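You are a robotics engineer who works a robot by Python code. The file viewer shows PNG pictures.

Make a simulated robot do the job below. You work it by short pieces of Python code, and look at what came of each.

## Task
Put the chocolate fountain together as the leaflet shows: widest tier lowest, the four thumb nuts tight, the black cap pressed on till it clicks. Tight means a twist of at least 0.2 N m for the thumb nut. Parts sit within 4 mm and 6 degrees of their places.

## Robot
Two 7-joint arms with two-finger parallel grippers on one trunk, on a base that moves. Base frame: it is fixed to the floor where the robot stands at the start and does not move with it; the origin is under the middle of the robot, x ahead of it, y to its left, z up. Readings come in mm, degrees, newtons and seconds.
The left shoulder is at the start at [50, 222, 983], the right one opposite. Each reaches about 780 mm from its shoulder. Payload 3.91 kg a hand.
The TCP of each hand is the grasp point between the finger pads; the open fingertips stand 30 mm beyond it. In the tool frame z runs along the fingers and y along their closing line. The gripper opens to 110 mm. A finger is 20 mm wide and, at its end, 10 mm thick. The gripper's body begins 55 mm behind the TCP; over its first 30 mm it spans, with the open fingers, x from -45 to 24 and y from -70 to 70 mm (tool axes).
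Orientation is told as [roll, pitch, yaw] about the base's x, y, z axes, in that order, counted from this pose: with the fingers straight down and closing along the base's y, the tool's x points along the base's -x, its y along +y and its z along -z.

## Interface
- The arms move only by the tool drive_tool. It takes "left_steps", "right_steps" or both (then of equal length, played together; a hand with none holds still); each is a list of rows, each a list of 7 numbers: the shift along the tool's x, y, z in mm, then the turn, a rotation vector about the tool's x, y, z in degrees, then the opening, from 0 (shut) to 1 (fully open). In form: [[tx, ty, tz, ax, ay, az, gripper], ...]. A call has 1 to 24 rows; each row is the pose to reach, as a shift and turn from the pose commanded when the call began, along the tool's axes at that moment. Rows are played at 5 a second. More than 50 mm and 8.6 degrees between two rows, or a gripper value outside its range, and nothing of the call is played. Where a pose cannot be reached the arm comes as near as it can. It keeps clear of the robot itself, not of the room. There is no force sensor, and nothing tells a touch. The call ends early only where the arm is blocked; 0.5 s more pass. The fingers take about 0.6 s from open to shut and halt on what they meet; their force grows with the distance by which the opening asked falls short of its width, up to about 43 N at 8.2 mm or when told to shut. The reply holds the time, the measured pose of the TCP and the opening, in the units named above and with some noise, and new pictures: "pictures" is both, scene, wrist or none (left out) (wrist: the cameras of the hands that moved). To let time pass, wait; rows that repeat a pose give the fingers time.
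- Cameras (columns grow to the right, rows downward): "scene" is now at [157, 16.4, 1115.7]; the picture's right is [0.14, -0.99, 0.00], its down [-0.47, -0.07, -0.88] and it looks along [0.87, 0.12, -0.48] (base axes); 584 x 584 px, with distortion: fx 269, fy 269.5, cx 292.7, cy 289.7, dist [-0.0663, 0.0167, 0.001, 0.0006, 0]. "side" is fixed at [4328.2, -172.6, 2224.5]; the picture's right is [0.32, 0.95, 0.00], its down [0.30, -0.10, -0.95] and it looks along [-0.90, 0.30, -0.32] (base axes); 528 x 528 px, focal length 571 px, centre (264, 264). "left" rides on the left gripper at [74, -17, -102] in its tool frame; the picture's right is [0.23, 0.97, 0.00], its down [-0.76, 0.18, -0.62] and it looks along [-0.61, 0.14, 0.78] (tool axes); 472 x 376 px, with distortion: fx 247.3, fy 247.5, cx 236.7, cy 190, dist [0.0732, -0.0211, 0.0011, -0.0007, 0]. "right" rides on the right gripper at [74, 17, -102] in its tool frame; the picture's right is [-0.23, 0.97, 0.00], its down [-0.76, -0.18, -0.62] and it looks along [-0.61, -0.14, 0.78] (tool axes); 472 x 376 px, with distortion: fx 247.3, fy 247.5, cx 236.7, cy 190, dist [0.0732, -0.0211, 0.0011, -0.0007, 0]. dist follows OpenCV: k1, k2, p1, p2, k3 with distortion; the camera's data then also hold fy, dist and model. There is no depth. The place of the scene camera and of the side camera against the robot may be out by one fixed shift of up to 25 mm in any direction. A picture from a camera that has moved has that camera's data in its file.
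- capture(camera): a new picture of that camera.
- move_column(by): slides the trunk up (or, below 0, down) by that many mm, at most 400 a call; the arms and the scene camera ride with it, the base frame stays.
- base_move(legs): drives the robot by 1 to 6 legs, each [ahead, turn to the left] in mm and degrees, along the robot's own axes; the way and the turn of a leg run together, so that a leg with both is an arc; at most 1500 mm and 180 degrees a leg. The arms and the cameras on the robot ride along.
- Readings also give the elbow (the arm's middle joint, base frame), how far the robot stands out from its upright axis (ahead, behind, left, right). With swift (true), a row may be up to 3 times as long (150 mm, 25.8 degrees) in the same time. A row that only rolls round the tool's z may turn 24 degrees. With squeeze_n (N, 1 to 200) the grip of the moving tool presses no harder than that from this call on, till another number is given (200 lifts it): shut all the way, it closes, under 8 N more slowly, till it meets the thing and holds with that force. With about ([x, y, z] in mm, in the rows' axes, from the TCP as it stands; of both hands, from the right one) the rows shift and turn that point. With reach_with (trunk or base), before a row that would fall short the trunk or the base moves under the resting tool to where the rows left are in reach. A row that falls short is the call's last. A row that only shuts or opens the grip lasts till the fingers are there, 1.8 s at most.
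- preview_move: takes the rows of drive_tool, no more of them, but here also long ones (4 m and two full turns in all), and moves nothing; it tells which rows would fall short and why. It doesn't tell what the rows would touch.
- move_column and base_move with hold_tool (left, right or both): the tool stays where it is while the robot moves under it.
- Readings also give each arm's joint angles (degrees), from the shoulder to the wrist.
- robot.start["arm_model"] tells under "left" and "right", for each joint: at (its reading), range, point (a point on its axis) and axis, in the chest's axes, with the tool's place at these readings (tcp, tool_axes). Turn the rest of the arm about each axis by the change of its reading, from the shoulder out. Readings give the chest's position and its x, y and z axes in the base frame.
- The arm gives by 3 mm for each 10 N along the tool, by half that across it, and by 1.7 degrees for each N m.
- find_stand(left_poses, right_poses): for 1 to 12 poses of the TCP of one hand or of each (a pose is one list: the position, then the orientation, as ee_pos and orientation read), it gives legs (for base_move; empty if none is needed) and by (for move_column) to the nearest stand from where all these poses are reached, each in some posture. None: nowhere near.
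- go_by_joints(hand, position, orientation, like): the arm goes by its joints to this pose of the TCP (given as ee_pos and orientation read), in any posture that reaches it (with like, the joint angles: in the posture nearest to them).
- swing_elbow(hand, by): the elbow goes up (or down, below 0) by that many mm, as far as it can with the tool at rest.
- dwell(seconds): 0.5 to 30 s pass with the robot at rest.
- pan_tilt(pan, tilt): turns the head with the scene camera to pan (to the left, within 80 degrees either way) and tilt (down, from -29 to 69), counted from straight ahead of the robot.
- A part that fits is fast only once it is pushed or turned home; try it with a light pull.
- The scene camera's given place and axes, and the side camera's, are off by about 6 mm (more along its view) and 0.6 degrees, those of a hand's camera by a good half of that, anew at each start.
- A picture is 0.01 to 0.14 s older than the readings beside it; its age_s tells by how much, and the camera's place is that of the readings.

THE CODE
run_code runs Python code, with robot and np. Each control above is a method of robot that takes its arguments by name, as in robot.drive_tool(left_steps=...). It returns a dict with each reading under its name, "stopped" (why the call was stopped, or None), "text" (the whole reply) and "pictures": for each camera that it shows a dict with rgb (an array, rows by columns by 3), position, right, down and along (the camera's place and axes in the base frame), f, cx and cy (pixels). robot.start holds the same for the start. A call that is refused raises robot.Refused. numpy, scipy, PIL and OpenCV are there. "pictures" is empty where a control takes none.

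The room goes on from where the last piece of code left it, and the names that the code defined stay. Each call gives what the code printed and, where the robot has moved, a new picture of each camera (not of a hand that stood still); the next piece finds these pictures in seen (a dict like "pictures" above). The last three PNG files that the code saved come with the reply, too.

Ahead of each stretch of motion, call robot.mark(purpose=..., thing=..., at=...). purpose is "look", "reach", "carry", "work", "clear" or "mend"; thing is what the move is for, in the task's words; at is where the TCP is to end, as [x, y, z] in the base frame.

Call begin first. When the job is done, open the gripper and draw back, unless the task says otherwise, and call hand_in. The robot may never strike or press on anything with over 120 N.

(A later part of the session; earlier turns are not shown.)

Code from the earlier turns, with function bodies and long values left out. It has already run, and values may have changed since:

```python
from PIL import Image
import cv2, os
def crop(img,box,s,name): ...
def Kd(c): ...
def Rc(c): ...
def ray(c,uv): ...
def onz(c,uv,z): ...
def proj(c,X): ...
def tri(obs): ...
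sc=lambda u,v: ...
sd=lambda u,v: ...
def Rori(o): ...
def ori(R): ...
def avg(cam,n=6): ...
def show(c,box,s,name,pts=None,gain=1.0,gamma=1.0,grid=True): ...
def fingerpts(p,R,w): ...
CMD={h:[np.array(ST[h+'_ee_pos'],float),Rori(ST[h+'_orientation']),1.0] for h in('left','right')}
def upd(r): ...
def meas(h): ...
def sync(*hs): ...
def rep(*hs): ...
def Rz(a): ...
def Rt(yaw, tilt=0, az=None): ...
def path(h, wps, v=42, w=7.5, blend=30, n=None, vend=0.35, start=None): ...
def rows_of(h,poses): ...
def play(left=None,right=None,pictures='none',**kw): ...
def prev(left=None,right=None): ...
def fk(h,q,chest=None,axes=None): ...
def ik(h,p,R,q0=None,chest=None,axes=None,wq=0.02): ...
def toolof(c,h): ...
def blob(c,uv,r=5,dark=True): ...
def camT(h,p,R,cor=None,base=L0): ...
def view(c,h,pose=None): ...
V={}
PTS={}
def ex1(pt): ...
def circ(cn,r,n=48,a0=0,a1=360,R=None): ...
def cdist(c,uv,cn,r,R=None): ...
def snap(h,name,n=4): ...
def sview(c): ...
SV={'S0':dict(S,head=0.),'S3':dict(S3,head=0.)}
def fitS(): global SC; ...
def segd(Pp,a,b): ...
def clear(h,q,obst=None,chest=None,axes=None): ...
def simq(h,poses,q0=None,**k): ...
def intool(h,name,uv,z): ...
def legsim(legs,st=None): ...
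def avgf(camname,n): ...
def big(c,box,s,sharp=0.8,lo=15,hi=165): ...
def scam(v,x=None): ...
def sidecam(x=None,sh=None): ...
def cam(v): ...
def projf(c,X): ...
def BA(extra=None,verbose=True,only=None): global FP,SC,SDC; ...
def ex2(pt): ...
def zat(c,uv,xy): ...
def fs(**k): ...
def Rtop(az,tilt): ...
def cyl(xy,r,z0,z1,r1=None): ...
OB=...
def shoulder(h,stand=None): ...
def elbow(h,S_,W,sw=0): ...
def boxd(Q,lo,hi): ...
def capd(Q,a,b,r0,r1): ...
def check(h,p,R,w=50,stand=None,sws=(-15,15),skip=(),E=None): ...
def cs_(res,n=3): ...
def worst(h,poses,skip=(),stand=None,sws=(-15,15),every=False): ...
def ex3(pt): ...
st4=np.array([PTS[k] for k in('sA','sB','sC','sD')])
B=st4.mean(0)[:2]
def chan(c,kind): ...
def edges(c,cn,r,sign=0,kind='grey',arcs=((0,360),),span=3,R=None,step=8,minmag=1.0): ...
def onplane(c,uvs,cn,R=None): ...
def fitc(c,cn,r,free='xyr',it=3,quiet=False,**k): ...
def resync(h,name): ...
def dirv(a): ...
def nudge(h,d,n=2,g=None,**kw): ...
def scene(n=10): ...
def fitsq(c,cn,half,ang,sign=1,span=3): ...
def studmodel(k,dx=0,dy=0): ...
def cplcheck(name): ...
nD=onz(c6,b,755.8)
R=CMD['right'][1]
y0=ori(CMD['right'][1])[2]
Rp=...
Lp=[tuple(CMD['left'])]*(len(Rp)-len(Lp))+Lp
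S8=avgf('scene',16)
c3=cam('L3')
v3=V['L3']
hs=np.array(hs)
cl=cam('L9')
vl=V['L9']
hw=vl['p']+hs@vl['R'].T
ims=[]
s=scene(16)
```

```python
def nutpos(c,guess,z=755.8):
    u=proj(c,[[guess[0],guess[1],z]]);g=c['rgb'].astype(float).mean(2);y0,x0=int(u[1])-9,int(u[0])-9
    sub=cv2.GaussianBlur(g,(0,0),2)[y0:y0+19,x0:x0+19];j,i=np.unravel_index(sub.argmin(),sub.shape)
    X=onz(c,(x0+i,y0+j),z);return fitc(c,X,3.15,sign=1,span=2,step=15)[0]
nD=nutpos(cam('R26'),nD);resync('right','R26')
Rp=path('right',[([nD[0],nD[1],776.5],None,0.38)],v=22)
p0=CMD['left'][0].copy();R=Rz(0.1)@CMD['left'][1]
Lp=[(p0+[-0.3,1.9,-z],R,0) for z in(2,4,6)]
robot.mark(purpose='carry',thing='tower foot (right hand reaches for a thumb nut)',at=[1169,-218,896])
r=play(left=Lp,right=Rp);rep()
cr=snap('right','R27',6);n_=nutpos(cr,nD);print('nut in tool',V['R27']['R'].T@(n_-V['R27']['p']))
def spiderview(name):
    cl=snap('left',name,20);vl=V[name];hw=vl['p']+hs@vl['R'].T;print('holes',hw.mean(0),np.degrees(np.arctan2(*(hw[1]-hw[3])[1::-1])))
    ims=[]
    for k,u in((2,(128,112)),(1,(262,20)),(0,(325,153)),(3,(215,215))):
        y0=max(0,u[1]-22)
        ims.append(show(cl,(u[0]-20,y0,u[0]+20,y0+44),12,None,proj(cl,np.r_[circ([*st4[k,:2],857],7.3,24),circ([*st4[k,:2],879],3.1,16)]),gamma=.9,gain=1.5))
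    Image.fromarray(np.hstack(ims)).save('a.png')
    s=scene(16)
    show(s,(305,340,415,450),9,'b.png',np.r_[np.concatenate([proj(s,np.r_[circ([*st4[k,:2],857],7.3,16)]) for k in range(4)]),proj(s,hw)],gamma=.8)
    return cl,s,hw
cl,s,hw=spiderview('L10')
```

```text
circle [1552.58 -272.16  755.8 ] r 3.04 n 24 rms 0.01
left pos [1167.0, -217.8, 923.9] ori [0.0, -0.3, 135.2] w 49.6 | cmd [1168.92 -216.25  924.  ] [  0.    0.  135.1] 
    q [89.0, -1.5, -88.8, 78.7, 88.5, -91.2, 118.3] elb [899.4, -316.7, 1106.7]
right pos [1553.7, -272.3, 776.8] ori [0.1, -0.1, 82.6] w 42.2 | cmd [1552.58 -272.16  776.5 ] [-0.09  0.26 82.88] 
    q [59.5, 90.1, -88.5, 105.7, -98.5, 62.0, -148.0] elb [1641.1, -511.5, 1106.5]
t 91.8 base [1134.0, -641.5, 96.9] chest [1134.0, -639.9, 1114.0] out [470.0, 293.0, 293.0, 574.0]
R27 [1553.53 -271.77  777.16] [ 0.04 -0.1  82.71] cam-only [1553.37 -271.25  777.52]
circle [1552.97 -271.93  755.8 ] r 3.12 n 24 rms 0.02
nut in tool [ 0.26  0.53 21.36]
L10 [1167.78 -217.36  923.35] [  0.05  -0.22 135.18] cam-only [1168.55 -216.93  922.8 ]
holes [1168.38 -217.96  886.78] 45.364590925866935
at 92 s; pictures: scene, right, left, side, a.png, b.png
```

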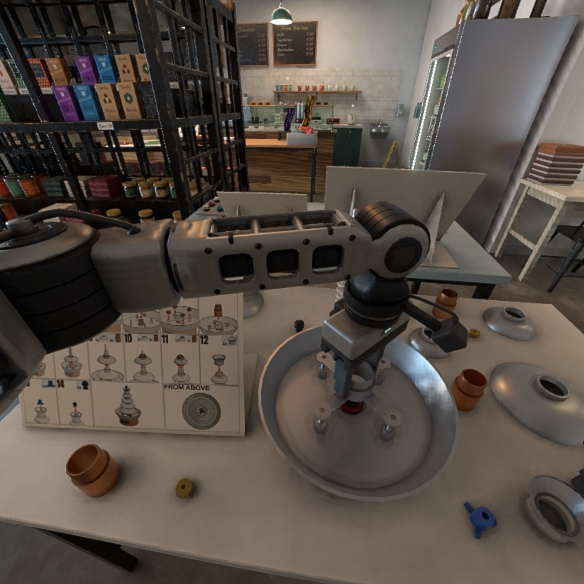

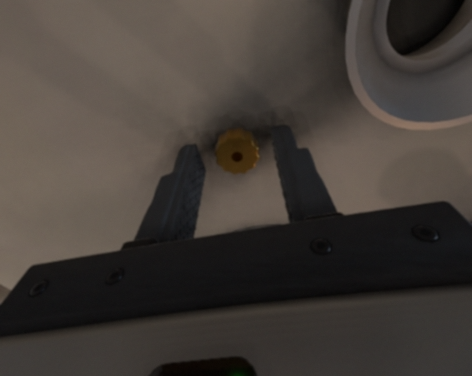

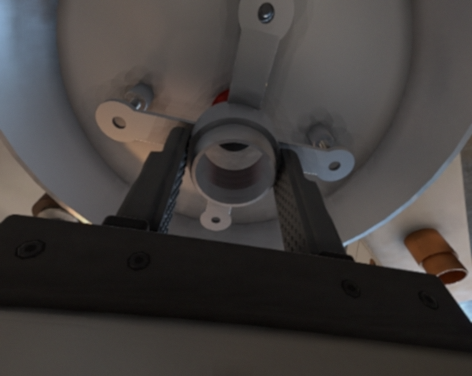

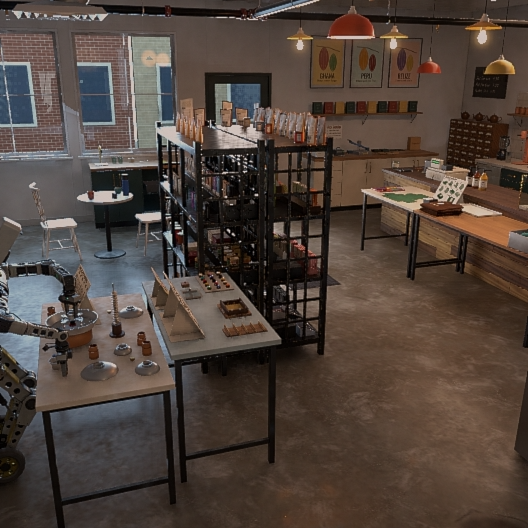

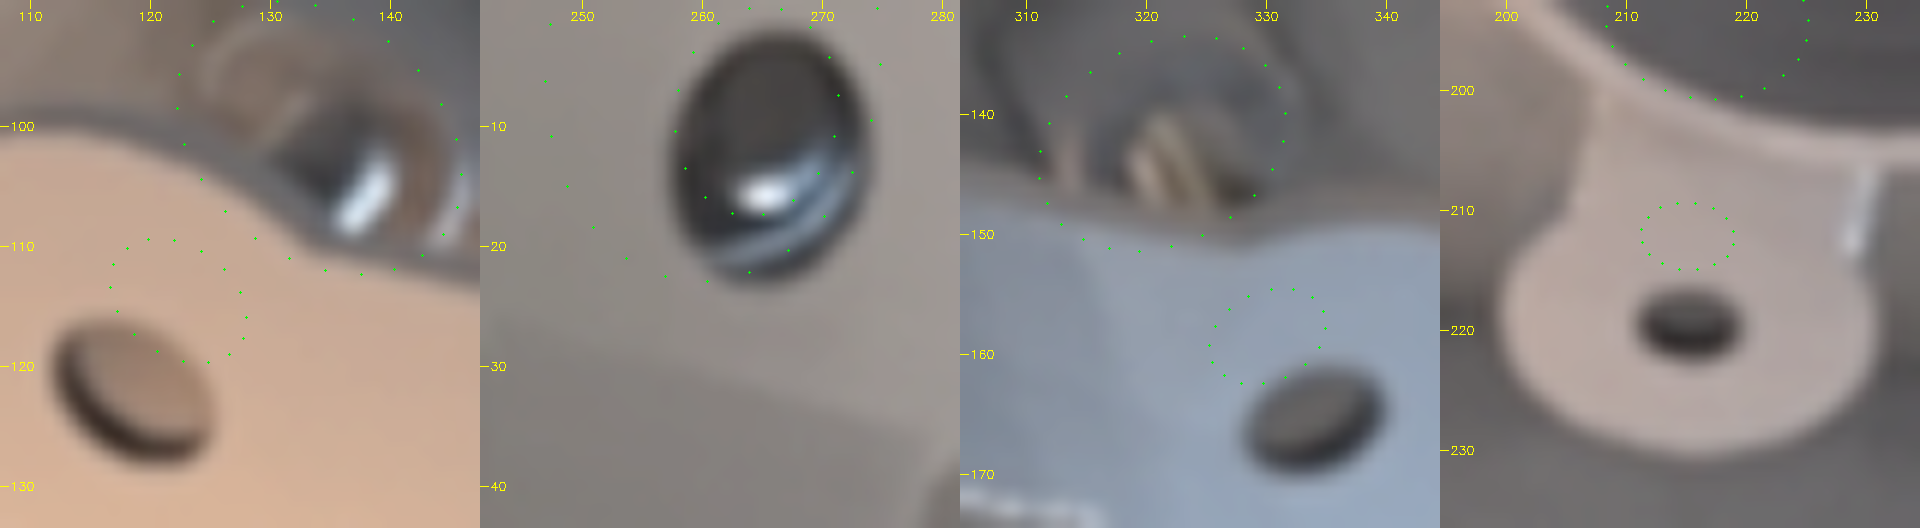

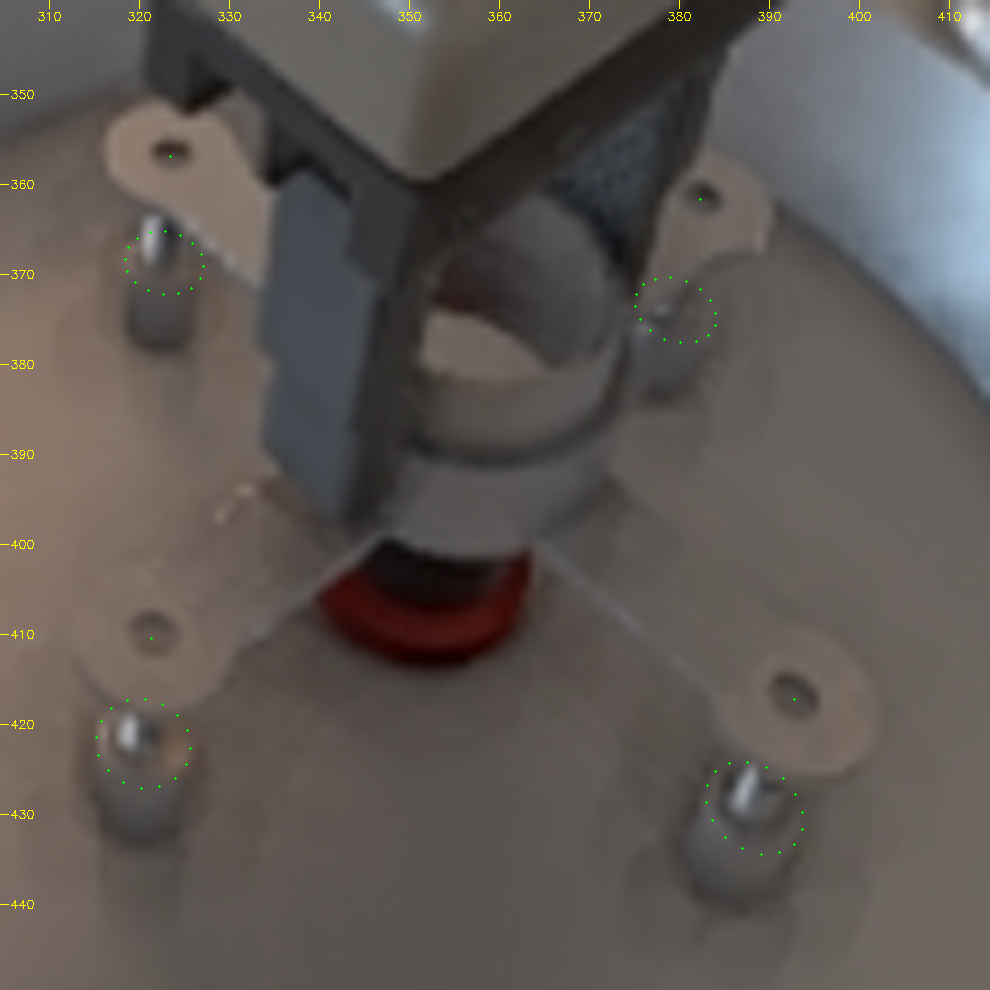

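```python
pr=CMD['right'][0]+CMD['right'][1]@[0.2,0.4,1.8];Rr_=CMD['right'][1]
p0=CMD['left'][0].copy();R=CMD['left'][1]
Lp=[(p0+[0.2,-0.6,-z],R,0) for z in(1.5,3,4.5,6,7.5,9)]
Rp=[(pr,Rr_,0.32),(pr,Rr_,0.3)]+[(pr,Rr_,0)]*4
r=play(left=Lp,right=Rp);rep()
cr=snap('right','R28',6);n_=nutpos(cr,nD);nut_t=V['R28']['R'].T@(n_-V['R28']['p']);print('nut in tool',nut_t)
cl,s,hw=spiderview('L11')
```

```text
left pos [1168.1, -216.9, 915.5] ori [0.1, -0.2, 135.1] w 49.6 | cmd [1169.12 -216.85  915.  ] [  0.    0.  135.1] 
    q [88.0, -1.6, -89.3, 78.4, 87.9, -90.5, 118.1] elb [897.9, -319.6, 1101.5]
right pos [1554.7, -272.7, 775.5] ori [0.1, -0.1, 82.6] w 23.7 | cmd [1552.16 -272.32  774.7 ] [-0.09  0.26 82.88] 
    q [59.3, 89.9, -88.6, 105.4, -98.6, 61.8, -148.0] elb [1643.1, -510.4, 1103.7]
t 93.8 base [1134.0, -641.5, 96.9] chest [1134.2, -640.1, 1114.0] out [470.0, 293.0, 293.0, 574.0]
R28 [1554.09 -272.33  775.31] [ 0.1  -0.07 82.66] cam-only [1553.49 -271.96  775.13]
circle [1554.11 -272.17  755.8 ] r 3.08 n 24 rms 0.05
nut in tool [-0.13 -0.03 19.51]
L11 [1169.05 -216.54  915.27] [  0.06  -0.07 135.05] cam-only [1170.   -216.18  915.04]
holes [1169.71 -217.21  878.7 ] 45.231500735860614
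at 94 s; pictures: scene, right, left, side, a.png, b.png
```

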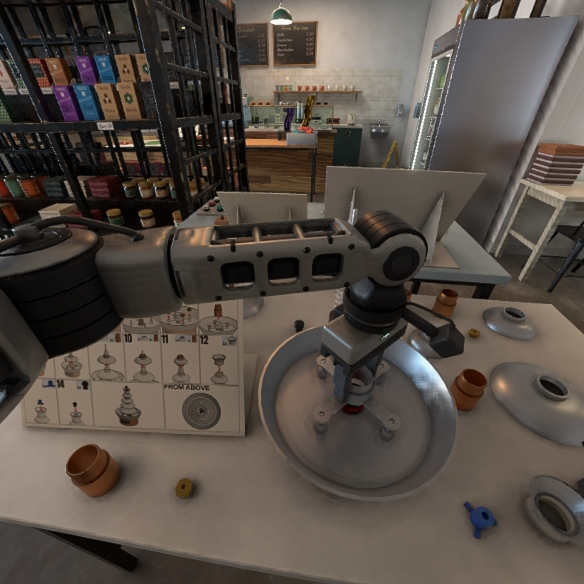

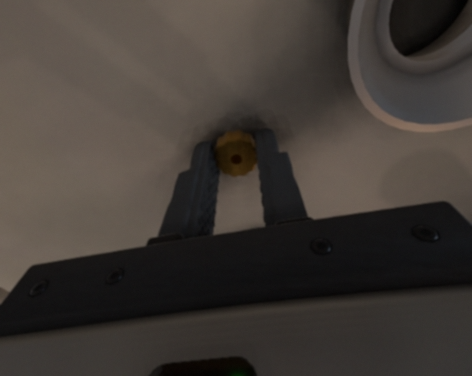

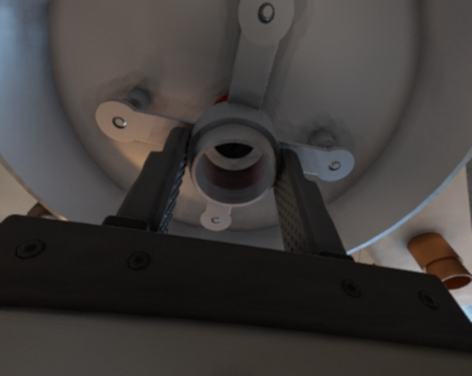

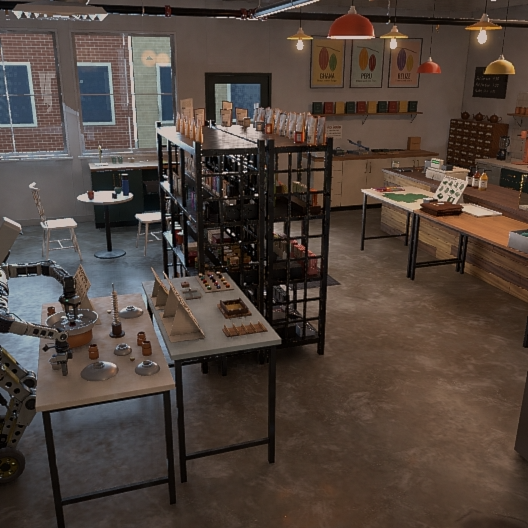

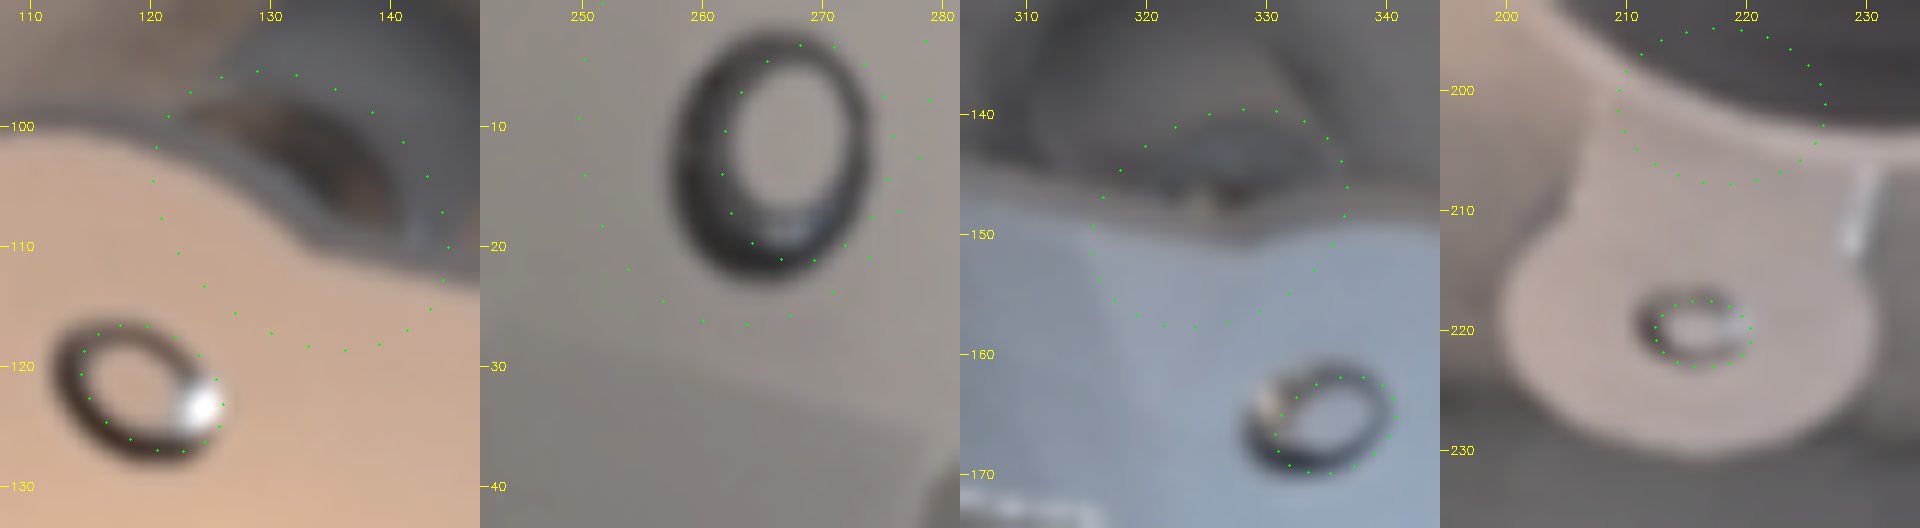

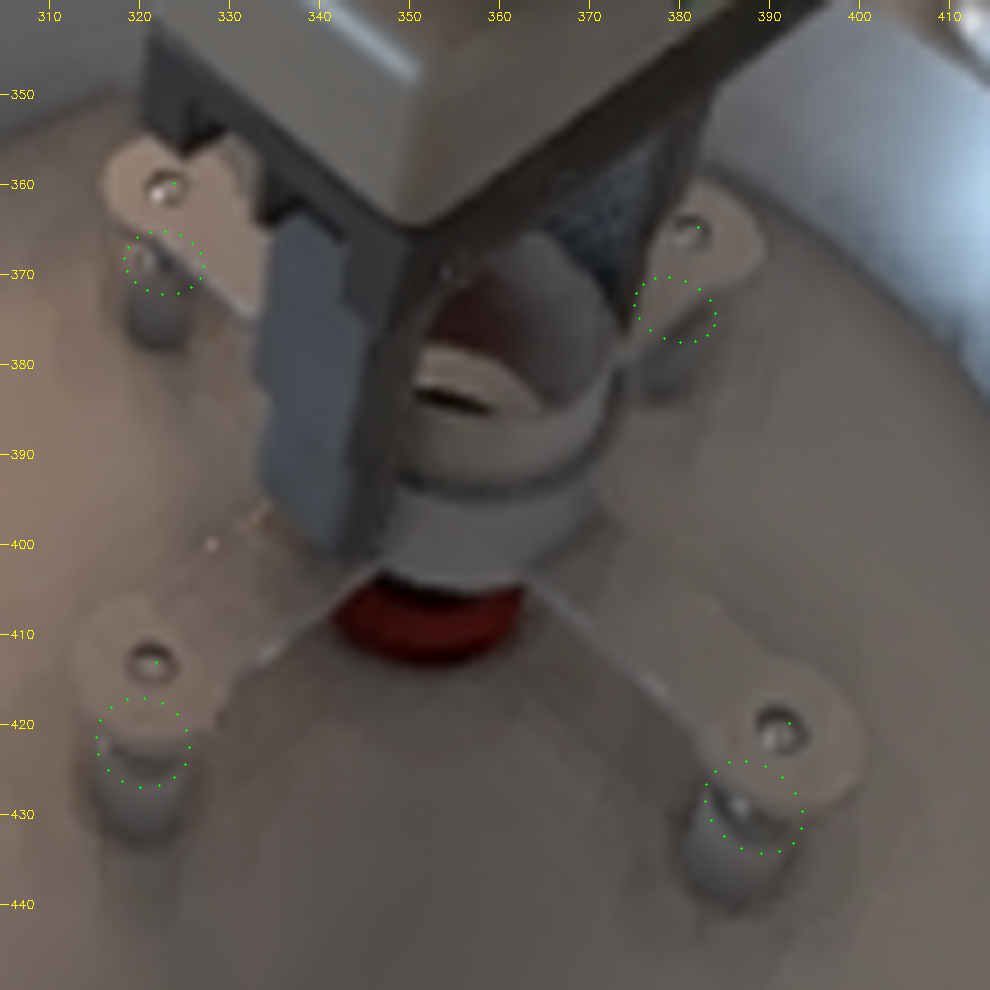

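```python
p0=CMD['left'][0].copy();R=CMD['left'][1]
r=play(left=[(p0+[-0.1,-0.2,-z],R,0) for z in(3,7,11,15,18,21)]);rep('left')
cl=snap('left','L12',12);vl=V['L12'];hw=vl['p']+hs@vl['R'].T;print(hw)
show(cl,(60,0,412,250),4,'a.png',proj(cl,hw),gamma=.75)
s=scene(12);show(s,(305,340,415,450),8,'b.png',np.r_[np.concatenate([proj(s,np.r_[circ([*st4[k,:2],857],7.3,16)]) for k in range(4)]),proj(s,hw)],gamma=.8)
```

```text
left pos [1168.3, -217.4, 898.3] ori [0.2, -0.2, 135.1] w 49.6 | cmd [1169.02 -217.05  894.  ] [  0.    0.  135.1] 
    q [86.4, -1.9, -90.4, 78.0, 86.3, -89.3, 118.0] elb [899.4, -321.5, 1094.1]
t 95.2 base [1133.9, -641.5, 96.9] chest [1133.9, -640.7, 1114.1] out [470.0, 293.0, 293.0, 574.0]
L12 [1169.17 -216.94  898.36] [  0.19  -0.2  135.01] cam-only [1170.04 -216.47  898.41]
[[1216.7  -264.26  862.02]
 [1216.31 -170.59  861.6 ]
 [1122.9  -170.98  861.55]
 [1122.94 -264.58  861.97]]
at 95 s; pictures: scene, left, side, a.png, b.png
```

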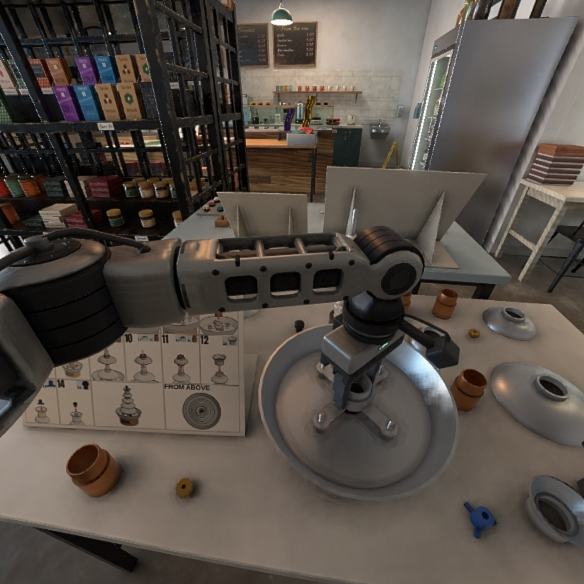

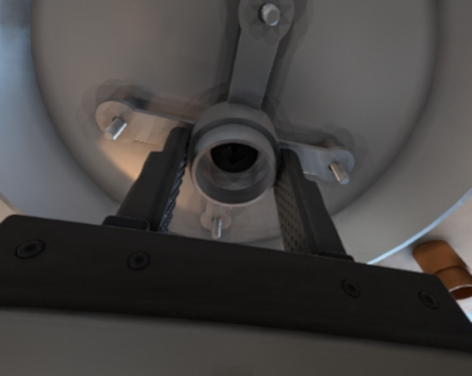

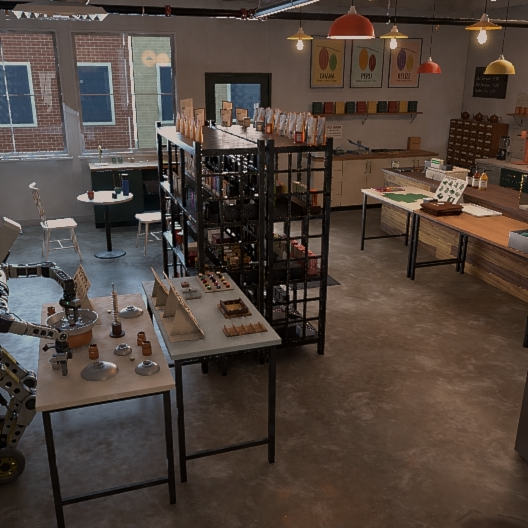

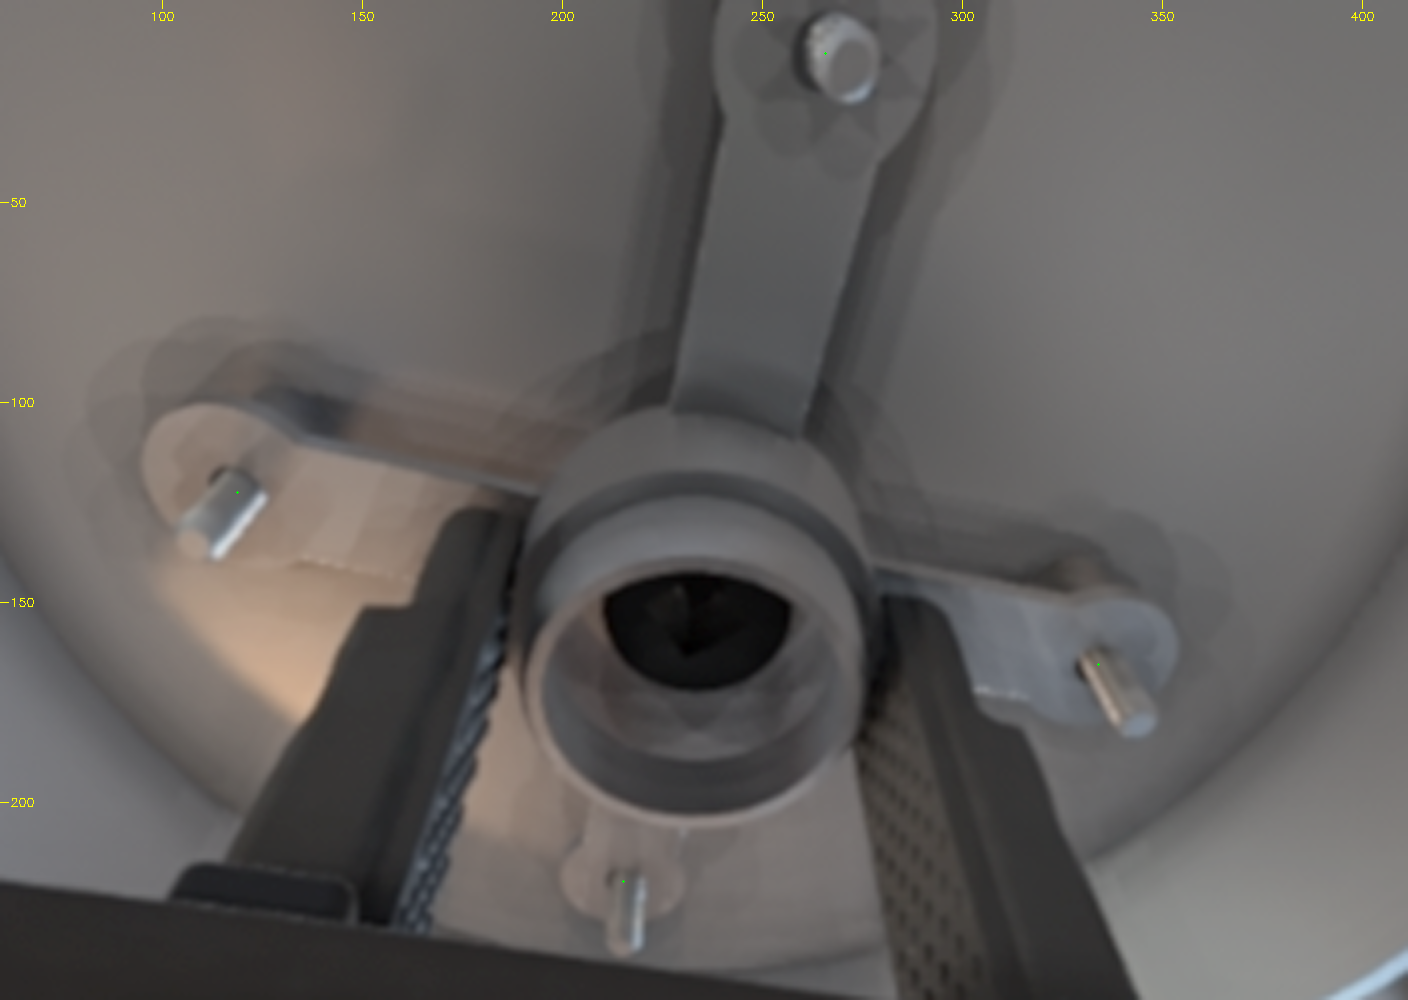

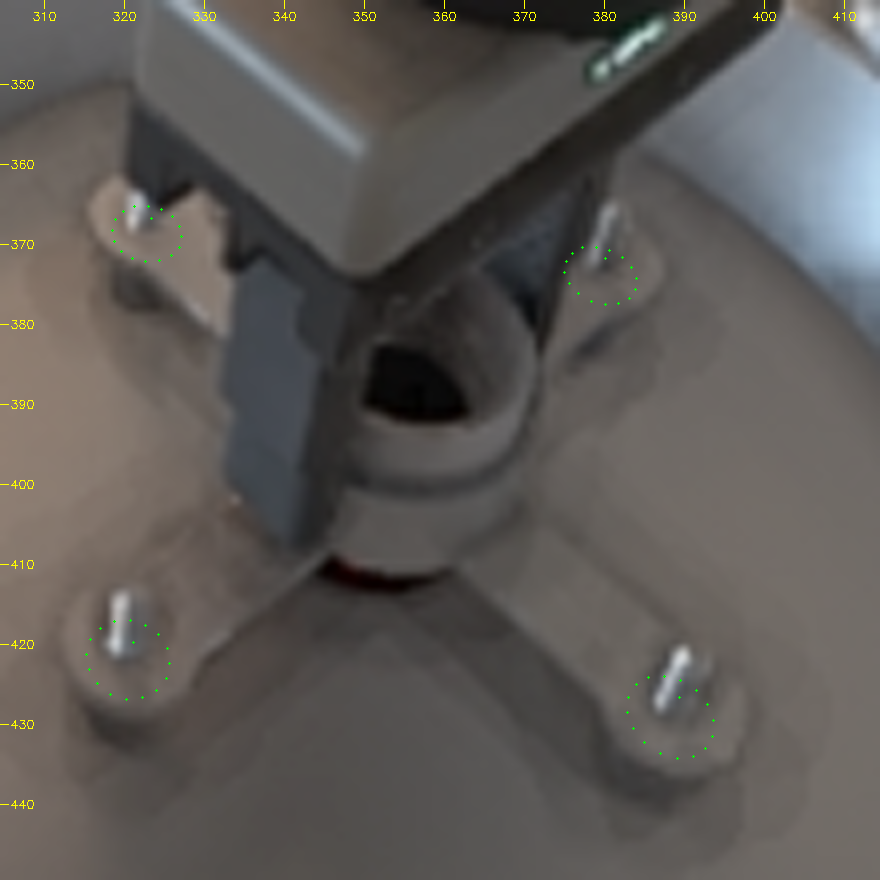

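```python
OB['spider']=cyl(B,26,858,892)
p0=CMD['left'][0].copy();R=CMD['left'][1]
robot.mark(purpose='clear',thing='tower foot',at=[1169,-218,950])
r=play(left=[(p0+[0,0,3.5],R,0.0),(p0+[0,0,3.5],R,0.58)])
resync('left','L12');resync('right','R28');CMD['right'][2]=0
nA=PTS['nutA2'];ZS=878.7
Lp=path('left',[([1168,-218,950],Rt(135),0.58),([1060,-280,965],Rt(148),0.45),([935,-335,920],Rt(165),0.4),([nA[0],nA[1],830],Rt(170),0.4)],v=40,w=7.5,blend=25)
tg=np.array([*st4[2,:2],ZS+33.8+28])
Rp=path('right',[([1553,-272,830],None,0),([1500,-250,940],Rt(100),0),([1330,-200,975],Rt(125),0),(tg+[5,0,20],Rt(139),0),(tg,Rt(139),0)],v=38,w=7.5,blend=25)
Lp=Lp+[Lp[-1]]*(len(Rp)-len(Lp))
print(len(Rp),min(np.linalg.norm(a[0]-b[0]) for a,b in zip(Lp,Rp)))
worst('right',Rp,sws=(-10,10),skip=['nutD']);worst('left',Lp,sws=(-10,10),skip=['spider']);print(cs_(check('left',[nA[0],nA[1],775],Rt(170),44,skip=['nutA'])));r=prev(Lp,Rp)
robot.mark(purpose='carry',thing='thumb nut (left hand reaches for another)',at=[1216,-171,912])
if 'every row' in r['text']:
    r=play(left=Lp,right=Rp);rep()
    cr=snap('right','R29',16);cl=snap('left','L13',8)
    show(cr,(60,0,412,250),4,'a.png',proj(cr,np.concatenate([circ([*s_[:2],ZS],2.5,10) for s_ in st4])),gamma=.75)
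```

```text
14 353.97793417269486
d 345..414 pitch 103 | spider:fing 27@13 studs:fing 34@13 crown:fing 41@0 bowl:fing 60@10 big:fing 72@0
d 285..478 pitch 102 | studs:fing 25@0 bowl:fing 36@6 nutA:fing 45@11 bowl:cam 52@11 leaf:fing 74@11
d316 pitch87 bowl:cam 26 leaf:body 49 tubeR:body 69
PREVIEW every row is in reach
left pos [924.4, -338.8, 828.0] ori [-0.1, 0.4, 170.1] w 44.3 | cmd [ 924.57 -338.9   830.  ] [  0.   0. 170.] 
    q [75.9, 52.0, -95.8, 127.2, 72.8, -81.6, 150.0] elb [665.5, -455.1, 1061.7]
right pos [1215.0, -169.6, 941.7] ori [-0.2, 0.1, 139.0] w 23.7 | cmd [1216.11 -171.29  940.5 ] [  0.   0. 139.] 
    q [85.1, 35.4, -80.3, 97.3, -93.3, 97.5, -160.7] elb [1471.9, -294.1, 1100.1]
t 99.9 base [1134.0, -641.5, 96.9] chest [1134.0, -640.0, 1114.0] out [513.0, 293.0, 505.0, 443.0]
R29 [1215.24 -169.52  941.27] [ -0.23   0.18 139.03] cam-only [1215.49 -169.43  940.84]
L13 [ 924.99 -338.24  827.81] [ -0.18   0.35 170.03] cam-only [ 925.59 -337.68  827.63]
at 100 s; pictures: scene, right, left, side, a.png
```

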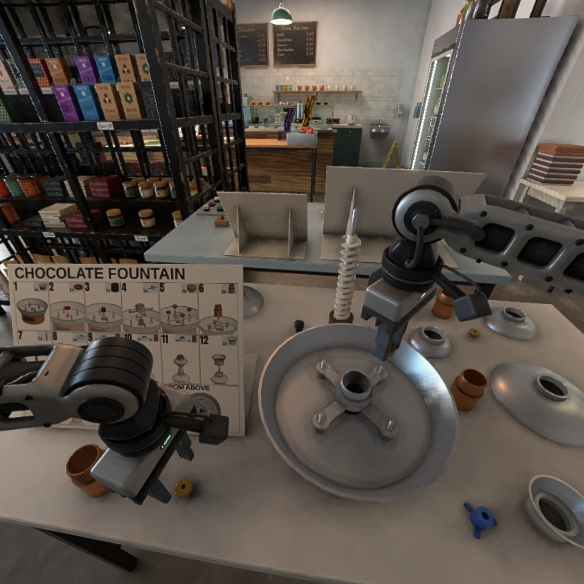

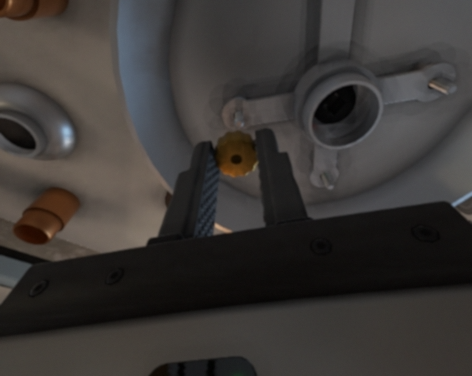

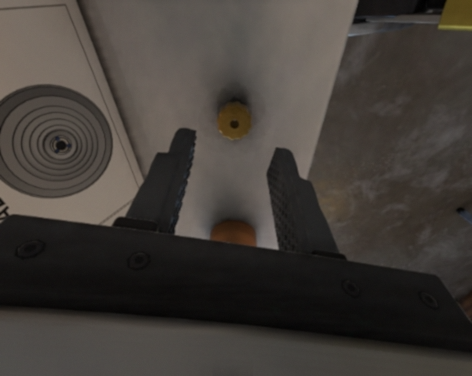

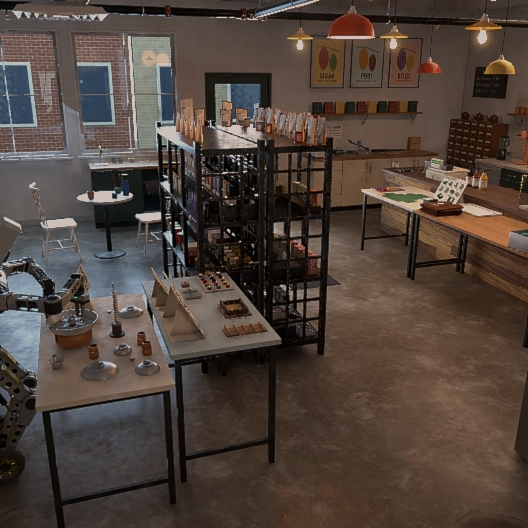

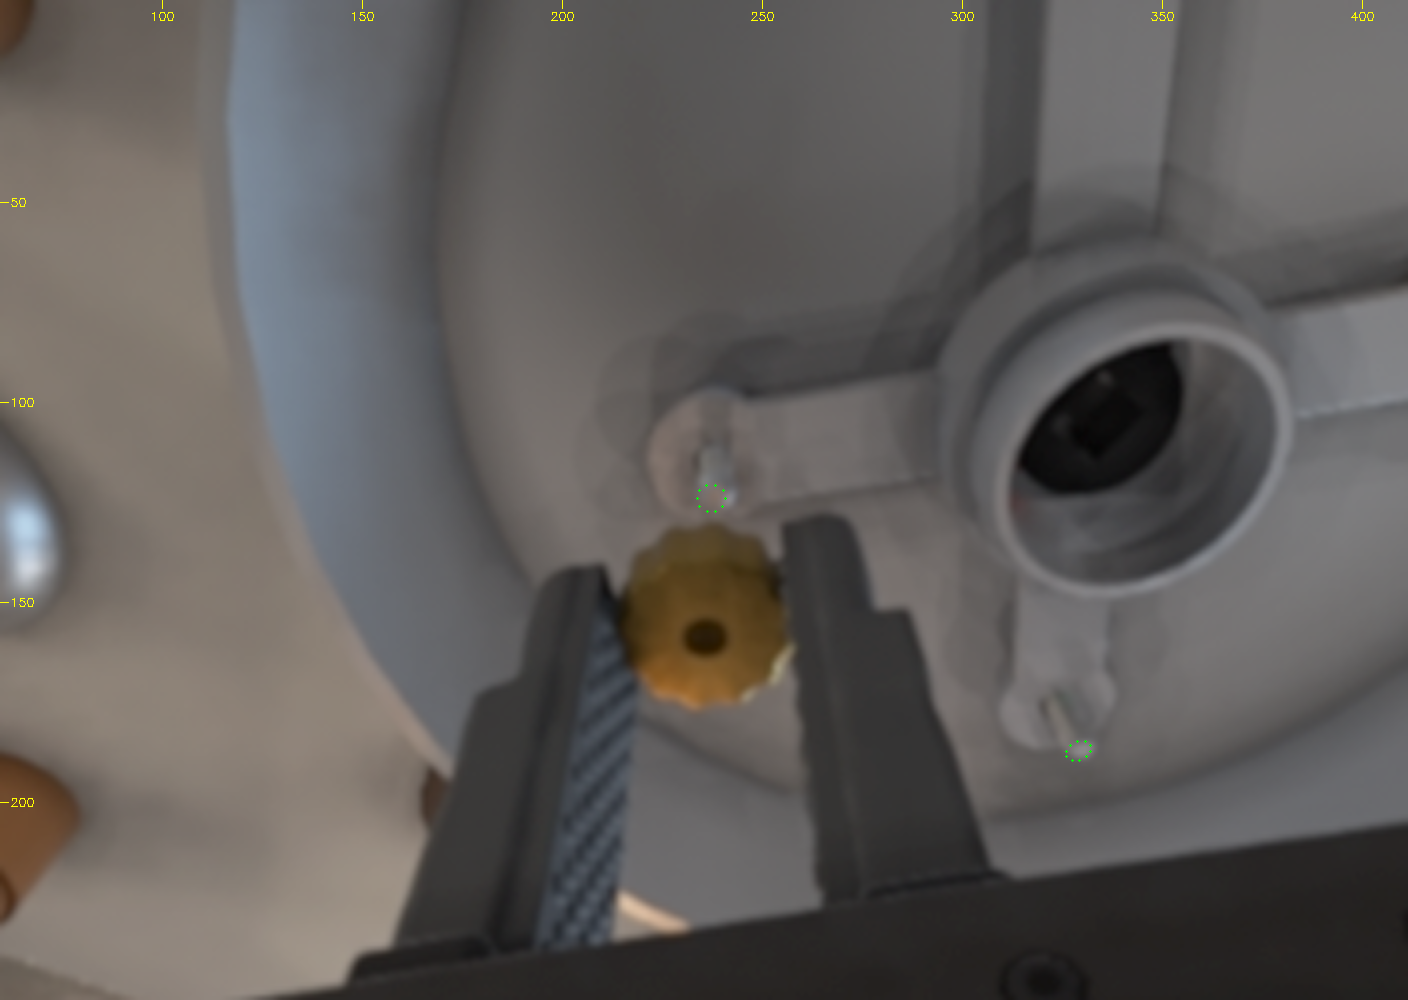

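```python
def zoom(c,u,hw_,s=12,pts=None,lo=None,hi=None):
    x0,y0=int(round(u[0]))-hw_,int(round(u[1]))-hw_;img=np.array(Image.fromarray(c['rgb']).crop((x0,y0,x0+2*hw_,y0+2*hw_))).astype(float)
    lo=np.percentile(img,1) if lo is None else lo;hi=np.percentile(img,99.5) if hi is None else hi
    full=np.clip((c['rgb'].astype(float)-lo)/(hi-lo)*255,0,255).astype(np.uint8)
    return show(dict(rgb=full),(x0,y0,x0+2*hw_,y0+2*hw_),s,None,pts)
def hsave(ims,name):
    h=max(i.shape[0] for i in ims);Image.fromarray(np.hstack([np.pad(i,((0,h-i.shape[0]),(0,4),(0,0))) for i in ims])).save(name)
c=cam('R29')
hb,rh,E=fitc(c,[*B,891.7],19.6,sign=1,span=3,free='xyr')
hb2,rh2,E2=fitc(cam('L12'),[*B,891.7],19.6,sign=1,span=3,free='xyr');print('holes then',hw.mean(0))
def studpts(c,k,d=(0,0)):
    s_=st4[k,:2]+d;return proj(c,np.r_[circ([*s_,ZS],2.4,12),circ([*s_,861.7],13,28),circ([*s_,861.7],3,8)])
hsave([zoom(c,proj(c,[[*st4[k,:2],868]]),24,12,studpts(c,k)) for k in(2,1,0)],'a.png')
```

```text
circle [1167.9 -218.   891.7] r 19.44 n 45 rms 0.10
circle [1168.89 -216.75  891.7 ] r 19.50 n 43 rms 0.25
holes then [1169.71 -217.6   861.78]
code69:5: RuntimeWarning: divide by zero encountered in divide
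  full=np.clip((c['rgb'].astype(float)-lo)/(hi-lo)*255,0,255).astype(np.uint8)
code69:5: RuntimeWarning: invalid value encountered in divide
  full=np.clip((c['rgb'].astype(float)-lo)/(hi-lo)*255,0,255).astype(np.uint8)
code69:5: RuntimeWarning: invalid value encountered in cast
  full=np.clip((c['rgb'].astype(float)-lo)/(hi-lo)*255,0,255).astype(np.uint8)
at 100 s; pictures: a.png
```

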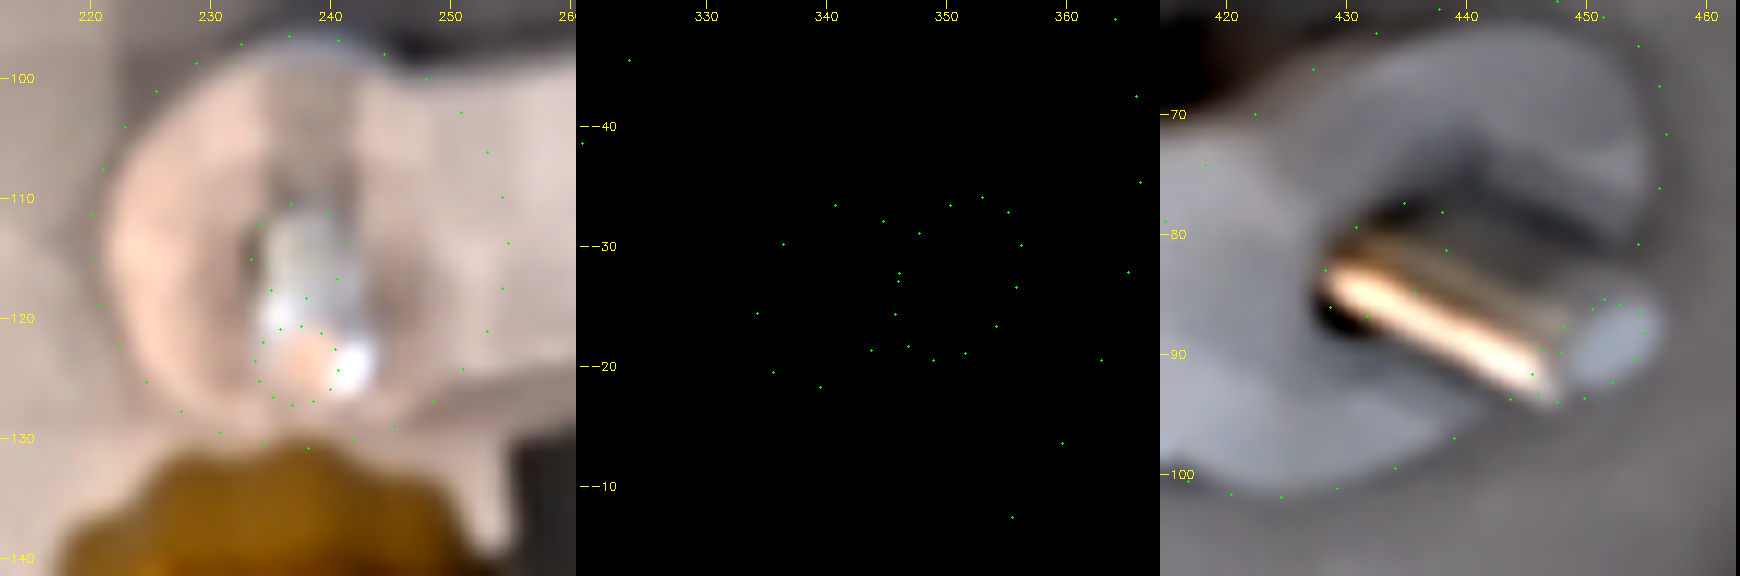

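```python
c=cam('R29');v=V['R29'];sC=onz(c,(238.6,124.0),ZS);nb_=v['p']+v['R']@(nut_t+[0,0,14.3]);print(sC,nb_)
d=sC-nb_+[0,0,3.0]
resync('left','L13');nA=nutpos(cam('L13'),nA)
Lp=path('left',[([nA[0],nA[1],776],Rt(170),0.38)],v=22)
p0=CMD['right'][0].copy();R=CMD['right'][1]
Rp=[(p0+[d[0],d[1],d[2]*f],R,0) for f in(.3,.65,.9,1)]
r=play(left=Lp,right=Rp);rep()
cl=snap('left','L14',6);n_=nutpos(cl,nA);print('left nut in tool',V['L14']['R'].T@(n_-V['L14']['p']))
c=snap('right','R30',16);v=V['R30'];nb_=v['p']+v['R']@(nut_t+[0,0,14.3]);print('nut bottom',nb_)
hb,rh,E=fitc(c,[*B,891.7],19.5,sign=1,span=3,free='xy')
s=scene(16)
hsave([zoom(c,proj(c,[[*st4[k,:2],868]]),24,11,studpts(c,k)) for k in(2,3)]+[zoom(s,proj(s,[[*st4[2,:2],880]]),18,14,np.r_[studpts(s,2),proj(s,circ(nb_+[0,0,14.3],12.5,24))])],'a.png')
```

```text
[1215.32 -171.82  878.7 ] [1215.33 -169.38  907.46]
circle [ 924.71 -338.42  755.8 ] r 3.01 n 24 rms 0.13
left pos [924.9, -337.3, 774.5] ori [0.1, -0.2, 170.1] w 42.7 | cmd [ 924.71 -338.42  776.  ] [  0.   0. 170.] 
    q [69.5, 49.8, -99.0, 122.1, 65.2, -77.1, 149.4] elb [671.4, -453.3, 1039.9]
right pos [1214.3, -173.1, 914.6] ori [-0.2, 0.1, 139.0] w 23.7 | cmd [1216.1  -173.73  914.74] [  0.   0. 139.] 
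    q [82.3, 35.7, -81.8, 98.3, -95.7, 94.8, -160.1] elb [1475.3, -298.1, 1084.6]
t 101.1 base [1134.0, -641.5, 96.9] chest [1134.0, -640.0, 1114.0] out [509.0, 293.0, 499.0, 444.0]
L14 [ 924.98 -336.44  775.09] [  0.1   -0.16 170.1 ] cam-only [ 925.05 -335.57  775.67]
circle [ 925.49 -337.54  755.8 ] r 3.15 n 24 rms 0.03
left nut in tool [ 0.74  0.97 19.29]
R30 [1213.98 -172.64  914.04] [ -0.21   0.16 139.  ] cam-only [1213.66 -172.17  913.49]
nut bottom [1214.05 -172.49  880.23]
circle [1167.61 -216.9   891.7 ] r 19.50 n 45 rms 0.10
at 101 s; pictures: scene, right, left, side, a.png
```

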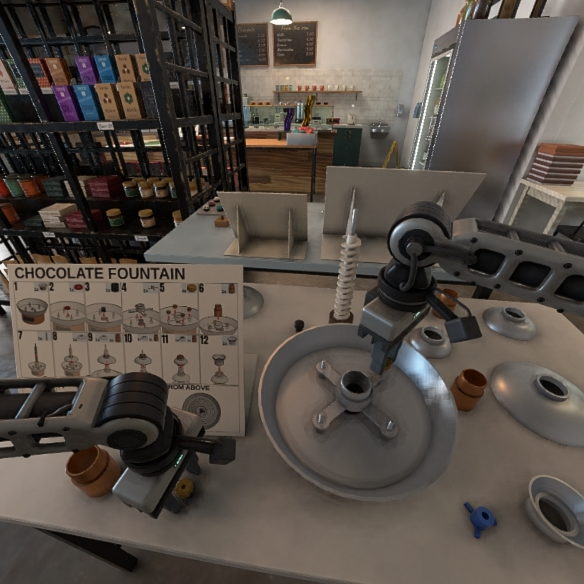

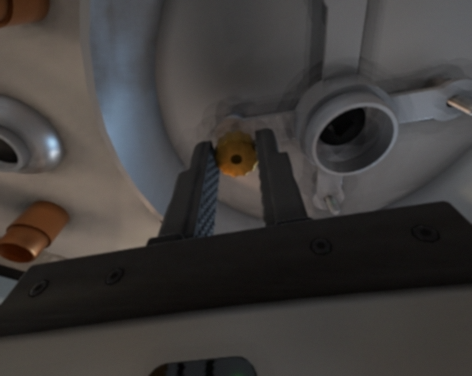

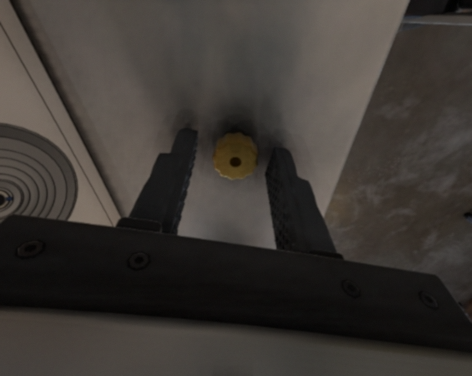

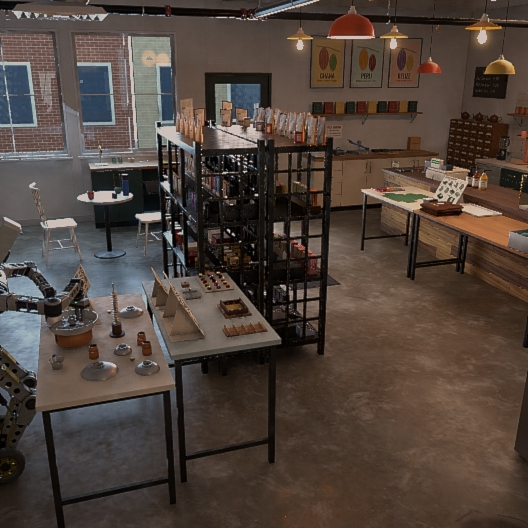

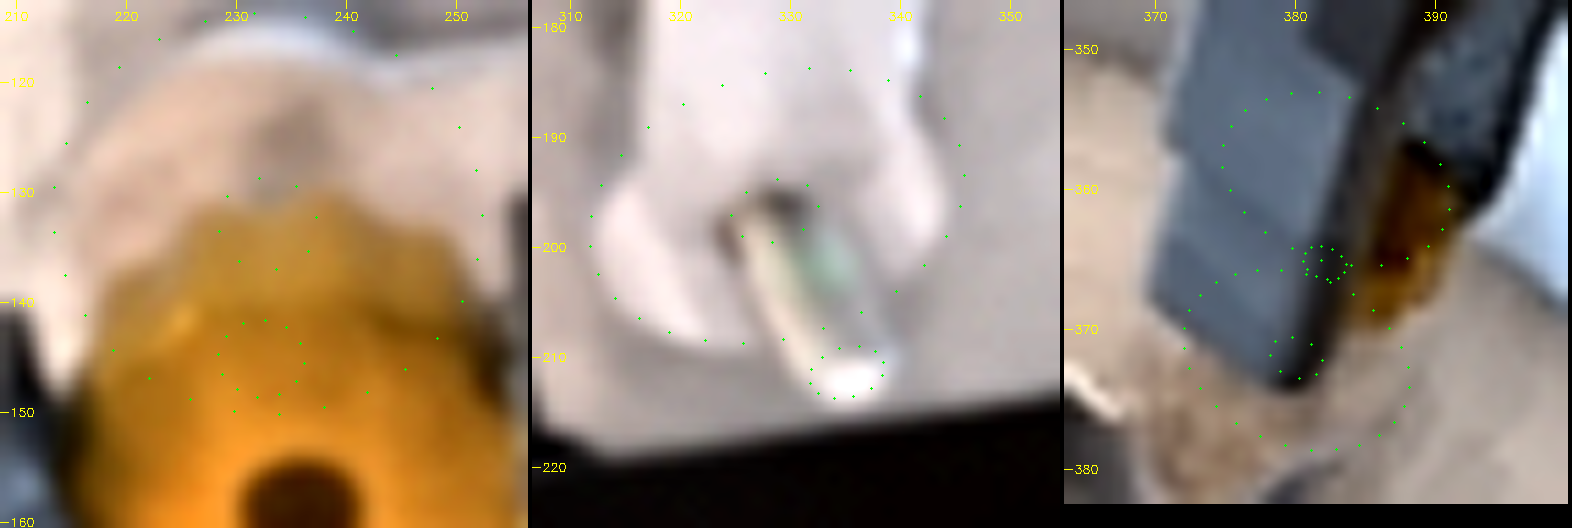

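```python
hubrel=sC[:2]-np.array([1167.9,-218.0])
def nutoff(h,name,nt,rel,show_=True,k=2):
    c=snap(h,name,12);v=V[name];nb_=v['p']+v['R']@(nt+[0,0,14.3])
    hb,rh,E=fitc(c,[*B,891.7],19.5,sign=1,span=3,free='xy')
    off=hb[:2]+rel-nb_[:2];print('nut bottom',nb_,'offset to go',off)
    n_=fitc(c,v['p']+v['R']@nt,3.15,sign=1,span=3,step=15,quiet=True)[0];print('nut in tool',v['R'].T@(n_-v['p']))
    if show_: Image.fromarray(zoom(c,(236,145),42,8,studpts(c,k,hb[:2]+rel-st4[k,:2]))).save('a.png')
    return off,nb_
pl=CMD['left'][0]+CMD['left'][1]@[0.5,0.6,0];Rl=CMD['left'][1]
p0=CMD['right'][0].copy();R=CMD['right'][1]
r=play(left=[(pl,Rl,0.31),(pl,Rl,0)],right=[(p0+[1.0,1.5,0],R,0)]*2);rep()
cl=snap('left','L15',6);n_=nutpos(cl,nA);nutL_t=V['L15']['R'].T@(n_-V['L15']['p']);print('left nut in tool',nutL_t)
off,nb_=nutoff('right','R31',nut_t,hubrel)
```

```text
left pos [925.1, -339.8, 776.5] ori [0.1, -0.2, 170.1] w 24.7 | cmd [ 925.09 -339.1   776.  ] [  0.   0. 170.] 
    q [69.5, 49.8, -98.9, 122.5, 65.0, -77.2, 149.8] elb [670.9, -454.5, 1039.4]
right pos [1216.2, -172.5, 912.9] ori [-0.2, 0.1, 139.0] w 23.7 | cmd [1217.1  -172.23  914.74] [  0.   0. 139.] 
    q [82.3, 36.0, -81.8, 98.2, -95.8, 94.7, -160.5] elb [1475.5, -298.5, 1084.4]
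t 101.8 base [1134.0, -641.5, 96.9] chest [1134.0, -640.0, 1114.0] out [510.0, 293.0, 499.0, 445.0]
L15 [ 925.65 -338.95  775.91] [  0.09  -0.17 170.06] cam-only [ 926.19 -338.11  775.31]
circle [ 925.61 -339.05  755.8 ] r 3.16 n 24 rms 0.03
left nut in tool [ 0.04  0.07 20.11]
R31 [1215.64 -172.55  913.47] [ -0.16   0.16 138.99] cam-only [1215.09 -172.6   914.04]
circle [1167.57 -218.11  891.7 ] r 19.50 n 45 rms 0.13
nut bottom [1215.7  -172.43  879.66] offset to go [-0.71  0.5 ]
nut in tool [-0.19 -0.06 19.51]
at 102 s; pictures: scene, left, side, a.png
```

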